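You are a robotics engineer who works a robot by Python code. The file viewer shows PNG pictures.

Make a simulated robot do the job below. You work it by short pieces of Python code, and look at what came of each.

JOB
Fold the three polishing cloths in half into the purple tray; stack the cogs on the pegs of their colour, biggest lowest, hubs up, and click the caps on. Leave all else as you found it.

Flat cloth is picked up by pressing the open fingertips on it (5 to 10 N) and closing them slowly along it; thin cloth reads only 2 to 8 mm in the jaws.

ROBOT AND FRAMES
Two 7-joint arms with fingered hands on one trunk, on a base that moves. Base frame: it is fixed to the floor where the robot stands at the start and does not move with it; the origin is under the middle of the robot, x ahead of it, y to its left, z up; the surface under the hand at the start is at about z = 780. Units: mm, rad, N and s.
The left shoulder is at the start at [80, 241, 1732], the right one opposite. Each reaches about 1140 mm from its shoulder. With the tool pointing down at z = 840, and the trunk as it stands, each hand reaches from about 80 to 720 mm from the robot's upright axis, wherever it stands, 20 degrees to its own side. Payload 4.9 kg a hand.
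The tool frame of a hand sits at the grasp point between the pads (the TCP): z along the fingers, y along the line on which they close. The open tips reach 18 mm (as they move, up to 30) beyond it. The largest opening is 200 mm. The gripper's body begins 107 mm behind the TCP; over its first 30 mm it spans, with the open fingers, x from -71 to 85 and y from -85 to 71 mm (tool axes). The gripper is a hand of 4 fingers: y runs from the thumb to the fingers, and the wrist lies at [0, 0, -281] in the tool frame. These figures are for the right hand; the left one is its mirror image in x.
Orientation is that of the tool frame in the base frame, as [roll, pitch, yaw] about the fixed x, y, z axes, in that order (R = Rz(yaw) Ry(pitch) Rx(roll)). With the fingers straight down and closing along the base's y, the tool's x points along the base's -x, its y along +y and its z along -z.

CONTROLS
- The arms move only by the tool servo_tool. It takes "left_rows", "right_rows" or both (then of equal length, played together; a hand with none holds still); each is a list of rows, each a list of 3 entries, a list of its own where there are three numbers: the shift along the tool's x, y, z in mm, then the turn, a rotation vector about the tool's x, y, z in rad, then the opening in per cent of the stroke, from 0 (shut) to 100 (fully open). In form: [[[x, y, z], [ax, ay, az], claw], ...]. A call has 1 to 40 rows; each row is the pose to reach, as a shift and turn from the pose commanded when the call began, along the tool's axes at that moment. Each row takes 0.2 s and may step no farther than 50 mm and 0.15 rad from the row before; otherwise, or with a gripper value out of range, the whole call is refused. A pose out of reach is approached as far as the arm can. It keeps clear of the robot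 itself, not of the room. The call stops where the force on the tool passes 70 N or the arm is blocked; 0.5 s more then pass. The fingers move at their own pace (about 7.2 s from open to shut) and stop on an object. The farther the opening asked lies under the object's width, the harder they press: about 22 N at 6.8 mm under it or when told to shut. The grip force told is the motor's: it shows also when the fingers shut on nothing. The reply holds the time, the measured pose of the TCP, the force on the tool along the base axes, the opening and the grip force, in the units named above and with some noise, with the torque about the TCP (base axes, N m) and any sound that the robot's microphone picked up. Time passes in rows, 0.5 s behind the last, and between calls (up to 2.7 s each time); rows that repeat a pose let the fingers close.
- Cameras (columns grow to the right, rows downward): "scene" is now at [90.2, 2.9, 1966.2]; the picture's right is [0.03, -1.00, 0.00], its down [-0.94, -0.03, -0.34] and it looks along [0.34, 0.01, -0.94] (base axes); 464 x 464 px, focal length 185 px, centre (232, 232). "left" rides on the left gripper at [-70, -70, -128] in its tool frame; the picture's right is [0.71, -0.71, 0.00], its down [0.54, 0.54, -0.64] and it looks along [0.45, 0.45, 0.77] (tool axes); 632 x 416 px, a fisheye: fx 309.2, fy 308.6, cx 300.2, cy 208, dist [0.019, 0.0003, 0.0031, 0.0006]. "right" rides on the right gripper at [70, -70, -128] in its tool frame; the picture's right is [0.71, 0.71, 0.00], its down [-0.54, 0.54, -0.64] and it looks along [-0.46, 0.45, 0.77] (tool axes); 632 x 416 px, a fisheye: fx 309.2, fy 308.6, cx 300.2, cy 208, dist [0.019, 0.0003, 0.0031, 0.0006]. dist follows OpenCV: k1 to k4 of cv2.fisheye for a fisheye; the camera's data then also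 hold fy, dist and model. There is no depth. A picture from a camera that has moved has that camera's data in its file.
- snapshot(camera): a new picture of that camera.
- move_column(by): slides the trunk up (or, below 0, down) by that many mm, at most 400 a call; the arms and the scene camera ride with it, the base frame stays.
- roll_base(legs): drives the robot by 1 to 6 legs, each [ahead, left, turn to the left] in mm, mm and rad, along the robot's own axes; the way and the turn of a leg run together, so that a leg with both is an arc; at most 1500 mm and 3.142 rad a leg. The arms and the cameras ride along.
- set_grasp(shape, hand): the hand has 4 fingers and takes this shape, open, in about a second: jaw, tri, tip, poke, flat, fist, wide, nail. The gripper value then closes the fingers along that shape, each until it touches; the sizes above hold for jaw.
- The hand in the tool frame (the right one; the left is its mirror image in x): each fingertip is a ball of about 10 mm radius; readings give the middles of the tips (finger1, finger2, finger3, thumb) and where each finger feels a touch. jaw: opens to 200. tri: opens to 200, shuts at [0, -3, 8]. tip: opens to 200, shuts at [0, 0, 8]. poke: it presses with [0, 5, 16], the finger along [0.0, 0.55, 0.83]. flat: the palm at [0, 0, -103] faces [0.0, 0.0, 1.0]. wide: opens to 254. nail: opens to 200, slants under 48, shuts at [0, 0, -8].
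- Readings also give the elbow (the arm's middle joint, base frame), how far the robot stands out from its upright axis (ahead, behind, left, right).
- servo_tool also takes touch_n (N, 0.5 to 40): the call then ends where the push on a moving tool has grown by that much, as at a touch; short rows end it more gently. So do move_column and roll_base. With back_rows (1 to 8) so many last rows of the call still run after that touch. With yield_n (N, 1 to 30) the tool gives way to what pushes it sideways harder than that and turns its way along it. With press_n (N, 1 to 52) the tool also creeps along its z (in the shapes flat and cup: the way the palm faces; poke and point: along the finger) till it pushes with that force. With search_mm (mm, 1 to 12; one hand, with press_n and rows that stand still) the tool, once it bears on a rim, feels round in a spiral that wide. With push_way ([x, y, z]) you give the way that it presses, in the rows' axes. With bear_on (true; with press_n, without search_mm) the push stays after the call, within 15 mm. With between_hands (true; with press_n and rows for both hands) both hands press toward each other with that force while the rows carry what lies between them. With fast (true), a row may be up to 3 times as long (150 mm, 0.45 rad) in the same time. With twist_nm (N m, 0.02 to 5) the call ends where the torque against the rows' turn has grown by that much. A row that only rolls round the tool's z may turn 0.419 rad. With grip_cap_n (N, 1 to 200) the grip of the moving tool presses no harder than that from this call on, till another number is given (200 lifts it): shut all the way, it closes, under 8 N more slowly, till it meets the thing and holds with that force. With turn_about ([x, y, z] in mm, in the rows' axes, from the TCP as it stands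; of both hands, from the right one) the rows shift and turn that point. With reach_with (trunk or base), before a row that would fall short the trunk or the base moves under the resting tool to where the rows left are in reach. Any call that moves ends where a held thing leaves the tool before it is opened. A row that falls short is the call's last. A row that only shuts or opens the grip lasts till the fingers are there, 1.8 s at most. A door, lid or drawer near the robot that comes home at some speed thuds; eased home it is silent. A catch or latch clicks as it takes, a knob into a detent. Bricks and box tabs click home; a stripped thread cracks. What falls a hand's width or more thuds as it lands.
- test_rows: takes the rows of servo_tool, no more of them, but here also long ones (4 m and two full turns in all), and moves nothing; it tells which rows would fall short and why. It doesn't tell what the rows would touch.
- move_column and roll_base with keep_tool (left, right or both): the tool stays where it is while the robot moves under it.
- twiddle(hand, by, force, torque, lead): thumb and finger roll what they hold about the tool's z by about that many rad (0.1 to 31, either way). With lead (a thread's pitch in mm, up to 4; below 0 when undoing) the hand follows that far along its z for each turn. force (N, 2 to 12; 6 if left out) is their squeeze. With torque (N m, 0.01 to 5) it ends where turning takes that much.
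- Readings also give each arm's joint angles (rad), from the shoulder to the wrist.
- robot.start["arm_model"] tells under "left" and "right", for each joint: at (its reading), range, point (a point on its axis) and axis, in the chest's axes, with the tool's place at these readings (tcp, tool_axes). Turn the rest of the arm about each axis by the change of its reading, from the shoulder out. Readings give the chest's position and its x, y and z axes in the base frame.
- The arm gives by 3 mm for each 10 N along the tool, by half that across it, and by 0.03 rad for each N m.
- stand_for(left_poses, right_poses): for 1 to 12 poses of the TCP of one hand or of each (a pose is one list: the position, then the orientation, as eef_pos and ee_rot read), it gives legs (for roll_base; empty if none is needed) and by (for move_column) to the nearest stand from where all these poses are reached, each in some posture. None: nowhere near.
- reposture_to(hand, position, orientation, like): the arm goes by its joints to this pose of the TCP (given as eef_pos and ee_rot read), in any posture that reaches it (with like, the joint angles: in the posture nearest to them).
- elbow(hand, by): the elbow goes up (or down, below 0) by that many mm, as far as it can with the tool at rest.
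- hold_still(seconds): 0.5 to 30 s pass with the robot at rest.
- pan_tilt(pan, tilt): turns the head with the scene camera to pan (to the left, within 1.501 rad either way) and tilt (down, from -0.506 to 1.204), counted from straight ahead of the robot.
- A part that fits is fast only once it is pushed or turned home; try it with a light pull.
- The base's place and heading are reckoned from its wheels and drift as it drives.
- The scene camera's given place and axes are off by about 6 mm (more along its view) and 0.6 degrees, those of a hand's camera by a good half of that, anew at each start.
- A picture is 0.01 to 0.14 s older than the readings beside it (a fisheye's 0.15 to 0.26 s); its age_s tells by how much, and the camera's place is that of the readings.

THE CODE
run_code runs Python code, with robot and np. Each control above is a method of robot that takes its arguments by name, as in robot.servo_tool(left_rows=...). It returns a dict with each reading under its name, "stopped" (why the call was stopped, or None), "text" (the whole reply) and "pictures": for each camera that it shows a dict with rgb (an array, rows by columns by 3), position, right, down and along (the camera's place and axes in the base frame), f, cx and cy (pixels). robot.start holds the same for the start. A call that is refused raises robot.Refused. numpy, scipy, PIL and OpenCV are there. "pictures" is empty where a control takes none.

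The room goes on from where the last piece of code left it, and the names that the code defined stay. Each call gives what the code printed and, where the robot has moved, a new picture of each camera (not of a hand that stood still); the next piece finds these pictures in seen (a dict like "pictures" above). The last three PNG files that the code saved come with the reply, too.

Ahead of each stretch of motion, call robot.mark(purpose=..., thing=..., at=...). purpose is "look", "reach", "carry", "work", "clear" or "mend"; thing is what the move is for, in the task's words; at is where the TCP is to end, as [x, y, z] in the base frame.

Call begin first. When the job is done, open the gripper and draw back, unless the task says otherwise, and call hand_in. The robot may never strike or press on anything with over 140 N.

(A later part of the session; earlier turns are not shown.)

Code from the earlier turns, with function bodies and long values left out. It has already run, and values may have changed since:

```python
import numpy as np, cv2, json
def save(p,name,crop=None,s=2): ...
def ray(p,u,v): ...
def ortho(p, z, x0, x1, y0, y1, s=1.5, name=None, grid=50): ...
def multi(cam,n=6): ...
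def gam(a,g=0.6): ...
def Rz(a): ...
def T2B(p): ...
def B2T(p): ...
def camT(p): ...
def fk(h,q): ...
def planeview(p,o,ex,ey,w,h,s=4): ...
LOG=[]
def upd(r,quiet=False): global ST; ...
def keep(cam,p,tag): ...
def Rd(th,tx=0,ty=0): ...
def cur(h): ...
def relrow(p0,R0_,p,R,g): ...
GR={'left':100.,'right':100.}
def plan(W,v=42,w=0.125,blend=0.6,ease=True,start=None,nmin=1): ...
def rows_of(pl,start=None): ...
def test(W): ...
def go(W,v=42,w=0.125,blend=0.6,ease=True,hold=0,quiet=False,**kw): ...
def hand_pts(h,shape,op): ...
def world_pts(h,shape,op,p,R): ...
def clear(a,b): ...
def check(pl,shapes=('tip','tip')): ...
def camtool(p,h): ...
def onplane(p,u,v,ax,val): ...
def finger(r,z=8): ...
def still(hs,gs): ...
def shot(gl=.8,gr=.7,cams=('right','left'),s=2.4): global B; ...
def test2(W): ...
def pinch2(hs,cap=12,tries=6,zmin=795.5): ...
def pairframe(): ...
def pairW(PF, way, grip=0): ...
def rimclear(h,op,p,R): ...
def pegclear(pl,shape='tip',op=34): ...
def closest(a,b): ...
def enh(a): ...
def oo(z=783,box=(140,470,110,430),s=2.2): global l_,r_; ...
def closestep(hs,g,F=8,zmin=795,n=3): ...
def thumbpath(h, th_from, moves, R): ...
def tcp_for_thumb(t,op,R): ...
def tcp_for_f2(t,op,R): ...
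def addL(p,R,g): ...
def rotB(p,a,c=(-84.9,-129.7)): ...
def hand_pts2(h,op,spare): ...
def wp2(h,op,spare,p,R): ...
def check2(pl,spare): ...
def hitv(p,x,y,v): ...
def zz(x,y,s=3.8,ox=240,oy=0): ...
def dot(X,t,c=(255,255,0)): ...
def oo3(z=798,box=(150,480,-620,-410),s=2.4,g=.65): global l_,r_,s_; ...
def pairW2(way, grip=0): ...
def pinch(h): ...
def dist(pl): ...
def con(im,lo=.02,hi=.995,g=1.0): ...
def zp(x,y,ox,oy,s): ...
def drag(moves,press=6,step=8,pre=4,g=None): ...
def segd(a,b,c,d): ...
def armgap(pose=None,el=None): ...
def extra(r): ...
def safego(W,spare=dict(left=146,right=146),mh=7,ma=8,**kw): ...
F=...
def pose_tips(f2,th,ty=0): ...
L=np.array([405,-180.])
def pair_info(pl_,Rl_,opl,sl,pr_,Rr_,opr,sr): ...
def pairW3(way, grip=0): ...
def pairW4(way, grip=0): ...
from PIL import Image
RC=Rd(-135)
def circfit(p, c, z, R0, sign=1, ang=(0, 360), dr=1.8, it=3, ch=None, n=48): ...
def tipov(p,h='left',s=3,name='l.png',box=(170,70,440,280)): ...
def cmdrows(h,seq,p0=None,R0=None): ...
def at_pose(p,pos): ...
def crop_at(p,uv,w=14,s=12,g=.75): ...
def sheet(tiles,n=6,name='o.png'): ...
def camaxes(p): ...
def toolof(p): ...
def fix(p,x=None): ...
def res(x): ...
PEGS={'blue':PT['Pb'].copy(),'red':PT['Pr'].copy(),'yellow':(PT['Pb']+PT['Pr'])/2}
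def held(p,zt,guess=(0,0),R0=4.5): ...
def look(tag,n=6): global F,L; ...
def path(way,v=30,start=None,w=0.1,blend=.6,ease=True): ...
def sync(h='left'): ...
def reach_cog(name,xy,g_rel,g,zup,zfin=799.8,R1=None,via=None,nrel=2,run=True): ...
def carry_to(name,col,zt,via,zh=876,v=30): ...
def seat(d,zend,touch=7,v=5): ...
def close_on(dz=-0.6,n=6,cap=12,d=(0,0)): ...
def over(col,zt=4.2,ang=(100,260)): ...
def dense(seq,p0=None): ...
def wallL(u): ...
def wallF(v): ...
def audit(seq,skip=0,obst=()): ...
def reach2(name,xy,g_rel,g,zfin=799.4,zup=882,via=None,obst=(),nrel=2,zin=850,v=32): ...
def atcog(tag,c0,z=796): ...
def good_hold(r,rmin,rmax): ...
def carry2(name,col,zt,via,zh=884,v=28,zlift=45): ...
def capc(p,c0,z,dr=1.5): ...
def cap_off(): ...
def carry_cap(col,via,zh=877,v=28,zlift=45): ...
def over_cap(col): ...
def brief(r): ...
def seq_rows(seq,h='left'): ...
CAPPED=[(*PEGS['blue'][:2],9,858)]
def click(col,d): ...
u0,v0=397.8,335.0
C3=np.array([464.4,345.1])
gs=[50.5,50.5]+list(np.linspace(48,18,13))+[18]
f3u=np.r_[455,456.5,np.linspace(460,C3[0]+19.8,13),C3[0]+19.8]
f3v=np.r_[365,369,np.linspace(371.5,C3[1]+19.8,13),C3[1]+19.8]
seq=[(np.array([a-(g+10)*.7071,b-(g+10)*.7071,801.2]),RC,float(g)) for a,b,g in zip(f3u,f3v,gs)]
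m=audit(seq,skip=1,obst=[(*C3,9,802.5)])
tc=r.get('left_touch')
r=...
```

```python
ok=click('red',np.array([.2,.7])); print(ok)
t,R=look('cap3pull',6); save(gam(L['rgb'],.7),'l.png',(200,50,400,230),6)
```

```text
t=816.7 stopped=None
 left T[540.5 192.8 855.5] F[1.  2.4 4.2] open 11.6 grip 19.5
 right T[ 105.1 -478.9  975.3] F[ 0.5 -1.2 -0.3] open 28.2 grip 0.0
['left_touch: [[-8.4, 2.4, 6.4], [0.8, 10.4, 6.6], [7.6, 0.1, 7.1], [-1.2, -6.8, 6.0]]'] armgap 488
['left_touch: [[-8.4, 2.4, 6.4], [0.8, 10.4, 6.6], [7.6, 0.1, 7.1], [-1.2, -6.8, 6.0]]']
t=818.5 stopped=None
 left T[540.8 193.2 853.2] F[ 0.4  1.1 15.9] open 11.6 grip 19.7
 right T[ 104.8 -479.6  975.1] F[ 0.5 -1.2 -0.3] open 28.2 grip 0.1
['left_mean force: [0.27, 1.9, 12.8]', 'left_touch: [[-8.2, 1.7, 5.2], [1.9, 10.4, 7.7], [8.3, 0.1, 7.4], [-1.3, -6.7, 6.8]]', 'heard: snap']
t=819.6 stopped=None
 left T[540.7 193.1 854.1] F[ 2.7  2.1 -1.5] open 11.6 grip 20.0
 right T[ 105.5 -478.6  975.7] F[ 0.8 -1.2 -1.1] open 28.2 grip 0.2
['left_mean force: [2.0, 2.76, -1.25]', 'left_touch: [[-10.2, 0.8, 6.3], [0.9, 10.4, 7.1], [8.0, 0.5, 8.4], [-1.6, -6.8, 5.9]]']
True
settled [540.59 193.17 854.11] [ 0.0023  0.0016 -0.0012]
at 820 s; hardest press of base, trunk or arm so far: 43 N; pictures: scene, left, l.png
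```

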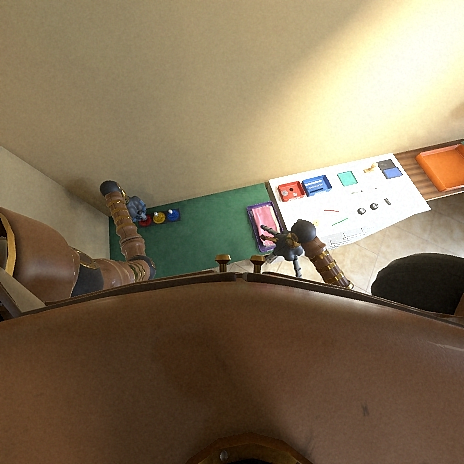

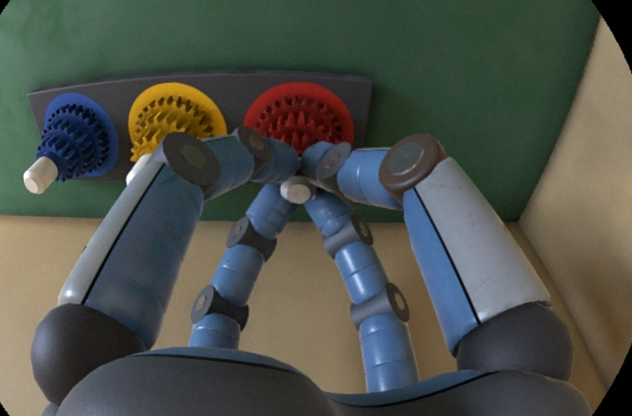

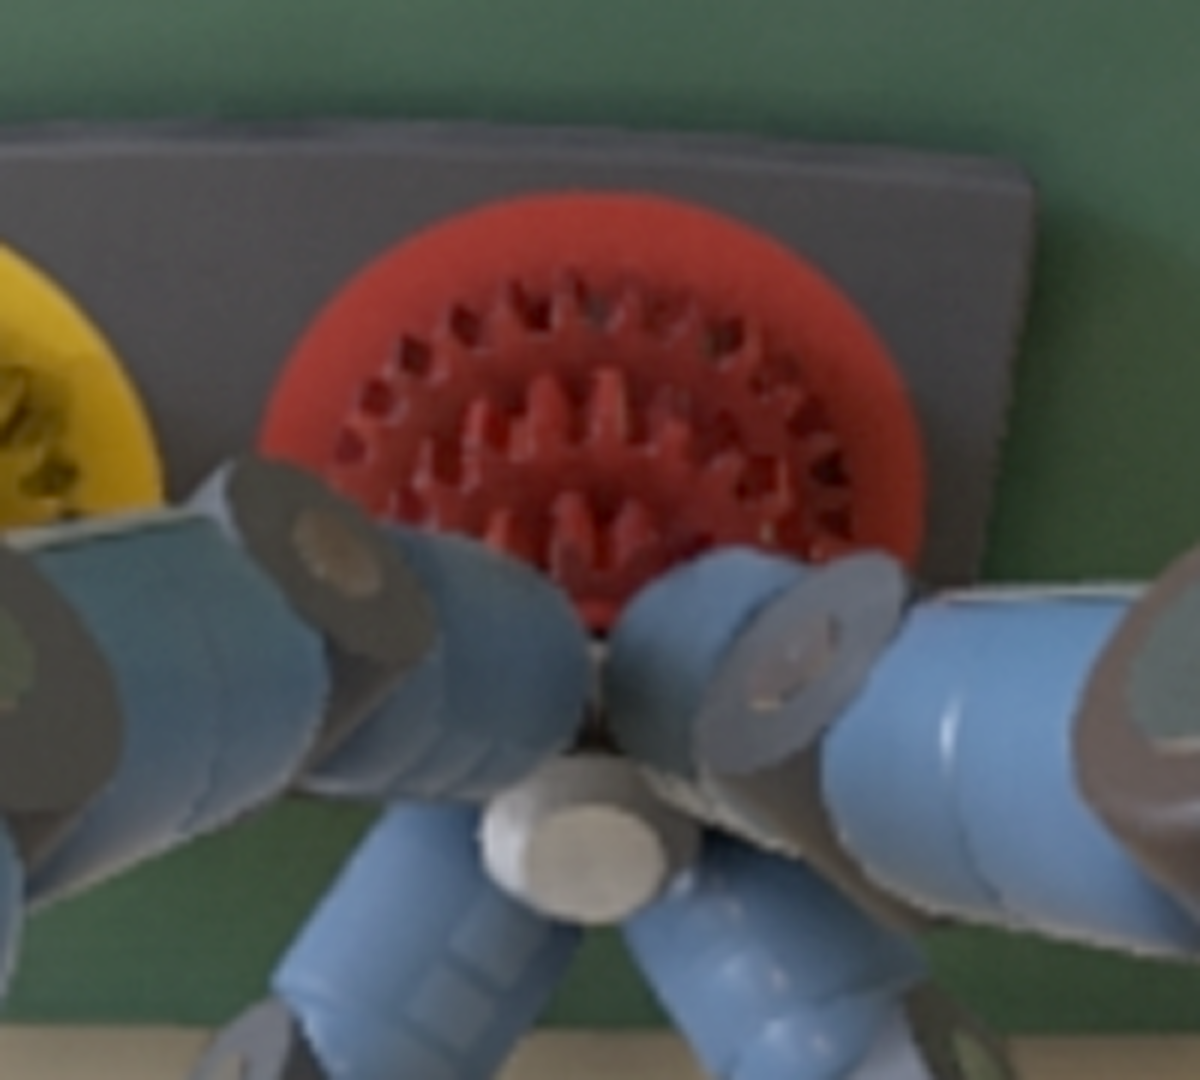

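```python
r=upd(robot.servo_tool(left_rows=[[[0,0,-1.3],[0,0,0],0.0]]*3)); brief(r)
if B2T(r['left_ft_force'])[2]<-2.5 and cur('left')[0][2]<855:
    CAPPED.append((*PEGS['red'][:2],9,858))
    p,R=cur('left'); end=np.array([390,106,950.])
    seq=[(p+[0,0,1.2],R,85) for k in range(3)]+path([(np.r_[p[:2],893],R,85),((480,155,925),RC,85),(end,RC,85)],v=16,blend=.8)
    m=audit(seq,skip=4,obst=CAPPED)
    if m.min()>3:
        robot.mark(purpose='clear',thing='capped cog stacks',at=T2B(end).tolist())
        r=upd(robot.servo_tool(left_rows=seq_rows(seq))); GR['left']=85; extra(r)
        t,R=look('final',10); save(gam(L['rgb'],.7),'l.png',None,2.4)
```

```text
t=820.3 stopped=None
 left T[540.5 192.9 854.4] F[ 3.1  2.4 -5.6] open 11.6 grip 20.4
 right T[ 105.7 -478.3  975.6] F[ 0.8 -1.2 -1.1] open 28.2 grip 0.1
['left_mean force: [2.01, 2.97, -5.29]', 'left_touch: [[-9.3, 2.0, 5.5], [1.4, 11.0, 7.0], [8.3, -0.2, 7.6], [-1.1, -6.9, 5.6]]']
min peg/far/left/obst [ 12.2  25.7 161.3   6. ] [4 4 4 4] of 19
t=828.3 stopped=None
 left T[389.8 105.1 949.7] F[1.2 0.9 1.2] open 170.3 grip 0.0
 right T[ 105.  -479.5  975.2] F[ 0.6 -0.8 -1.5] open 28.2 grip 0.1
[] armgap 389
settled [389.7  105.15 949.58] [ 0.0031  0.002  -0.0012]
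at 828 s; hardest press of base, trunk or arm so far: 43 N; pictures: scene, left, l.png
```

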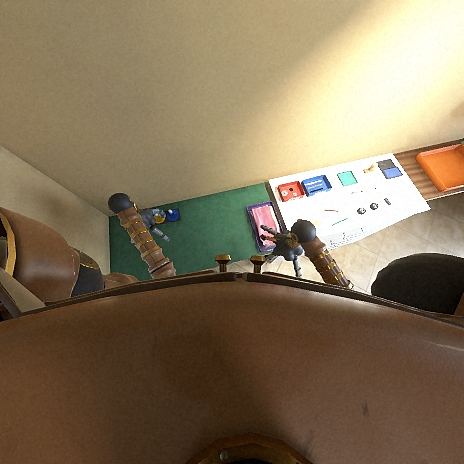

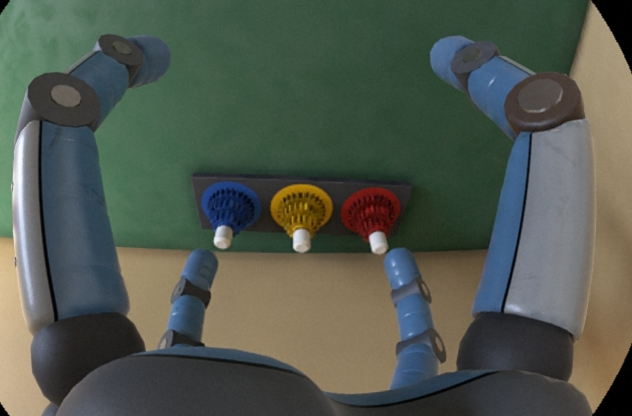

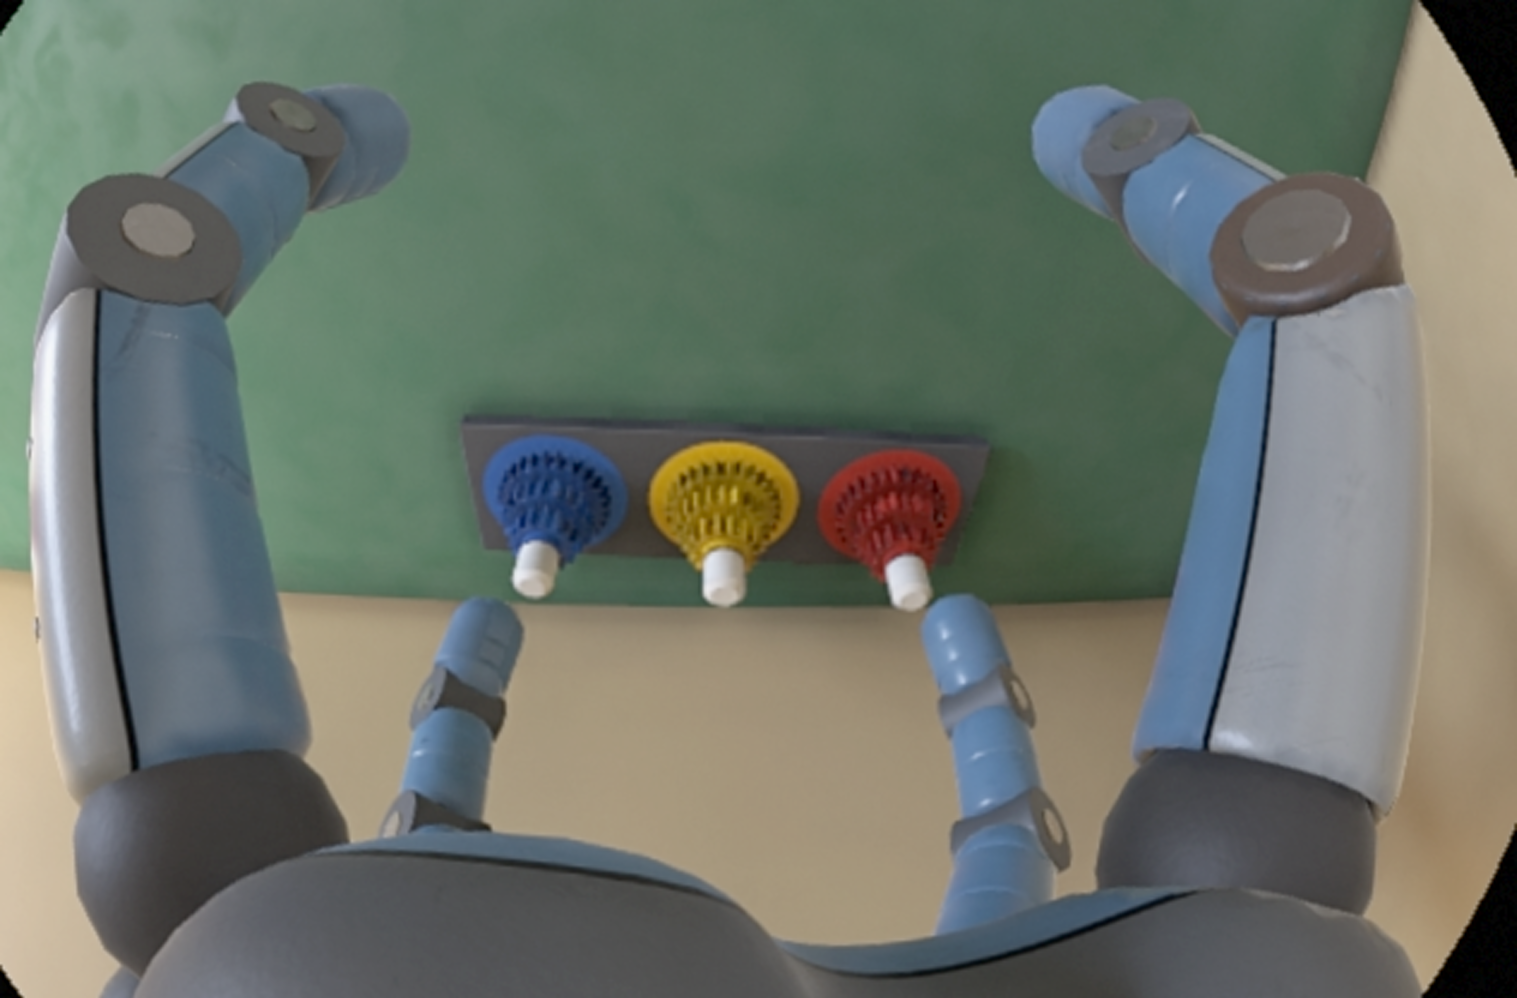

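```python
r9=camT(multi('right',10)); s9=camT(multi('scene',16))
byTag={e['tag']:e['p'] for e in LOG if e['cam']=='left'}
save(gam(r9['rgb'],.9),'r.png',(325,0,632,200),5)
s0=camT(robot.start['pictures']['scene'])
a=ortho(s0,785,100,680,-1300,450,s=.85,grid=100); b=ortho(s9,785,100,680,-1300,450,s=.85,grid=100)
Image.fromarray(np.vstack([a,b])).save('o.png')
Ff=fix(byTag['final'])
for n,px in (('blue',(533,586)),('yellow',(724,594)),('red',(911,599))):
    d_=ray(Ff,px[0]/2.4-.3,px[1]/2.4-.3); o_=Ff['position']; k=(PEGS[n][0]-o_[0])/d_[0]; print(n,(o_+k*d_).round(1))
save(gam(byTag['atMB']['rgb'],.9),'l.png',(0,0,140,210),5)
```

```text
blue [532.3  21.9 854.3]
yellow [536.6 106.3 854.2]
red [541.  190.6 854.7]
at 828 s; hardest press of base, trunk or arm so far: 43 N; pictures: r.png, o.png, l.png
```

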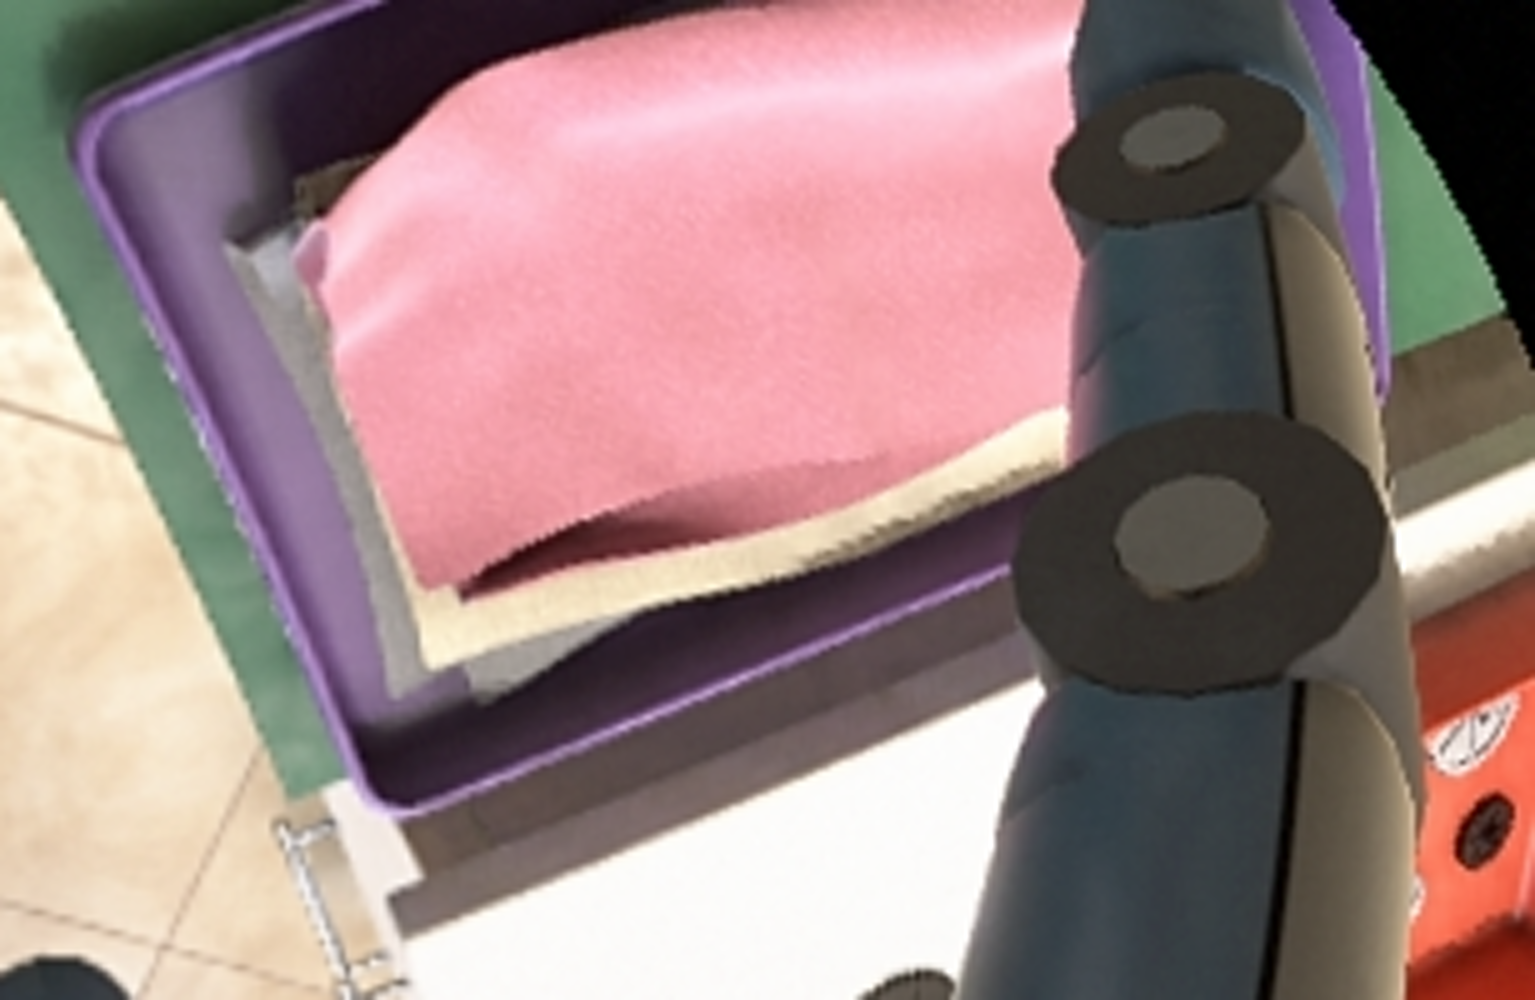

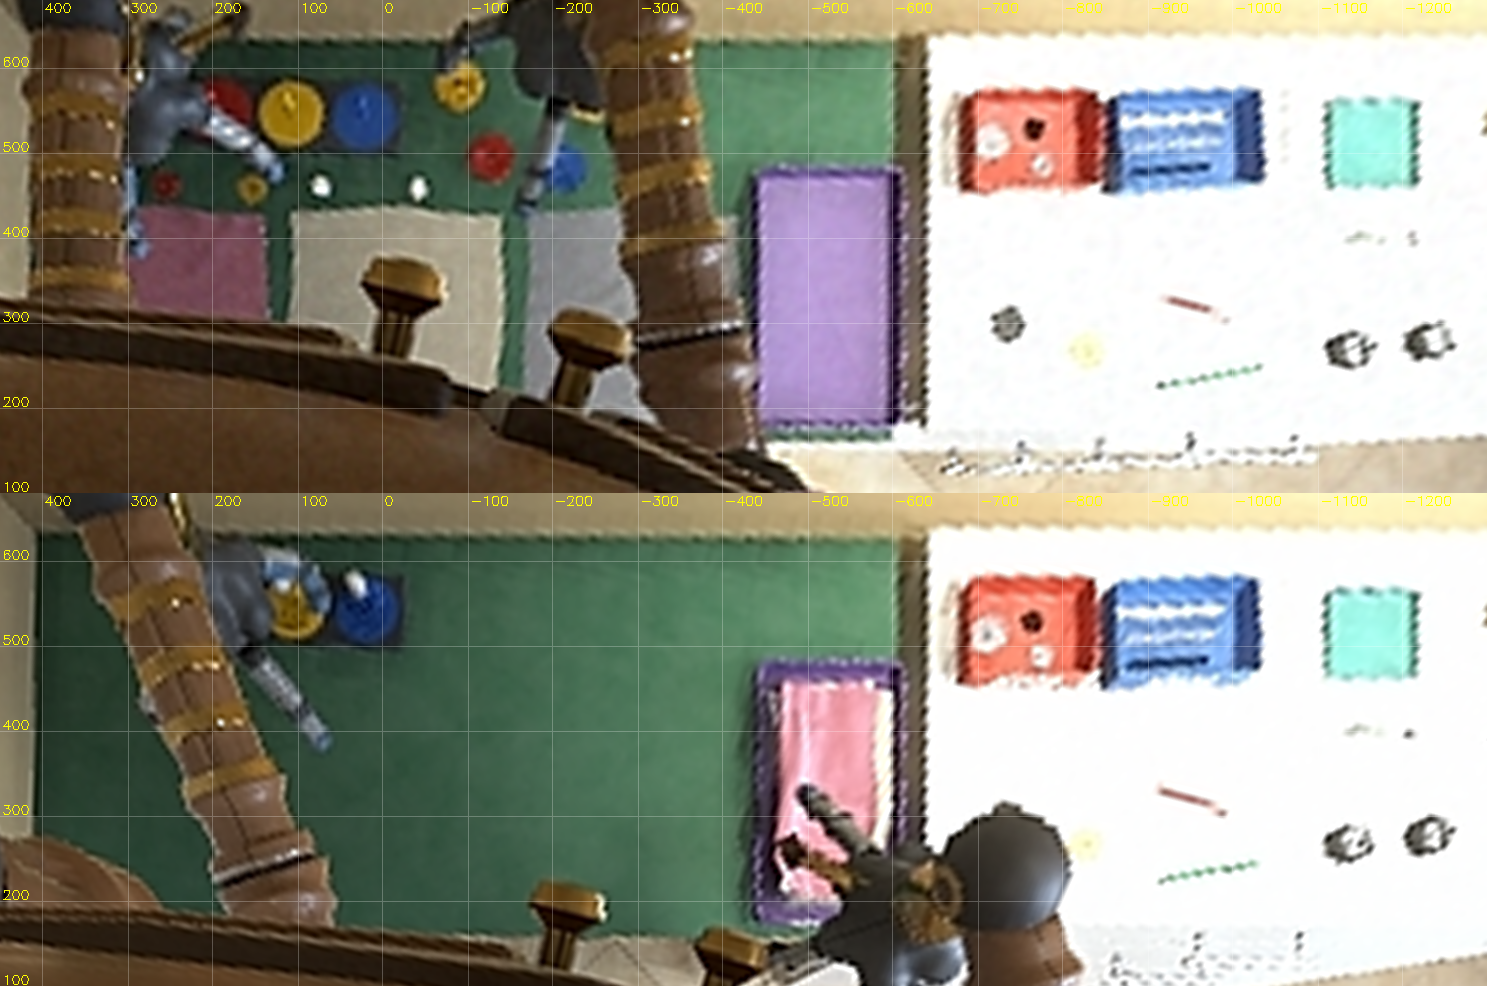

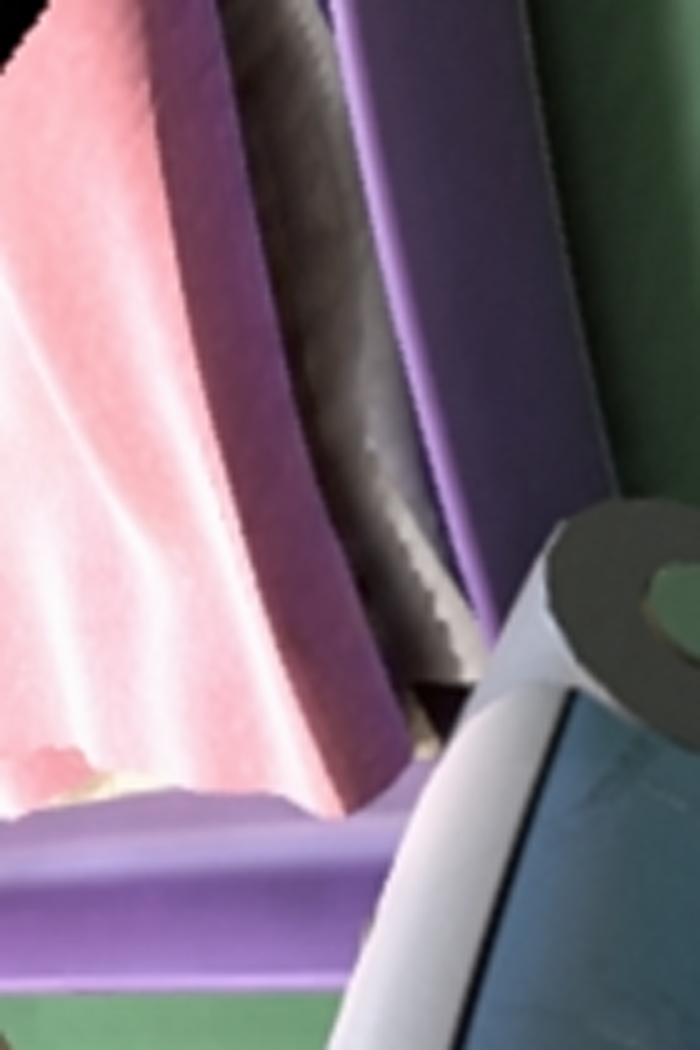

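Request:
hand_in()

```text
Handed in.
```

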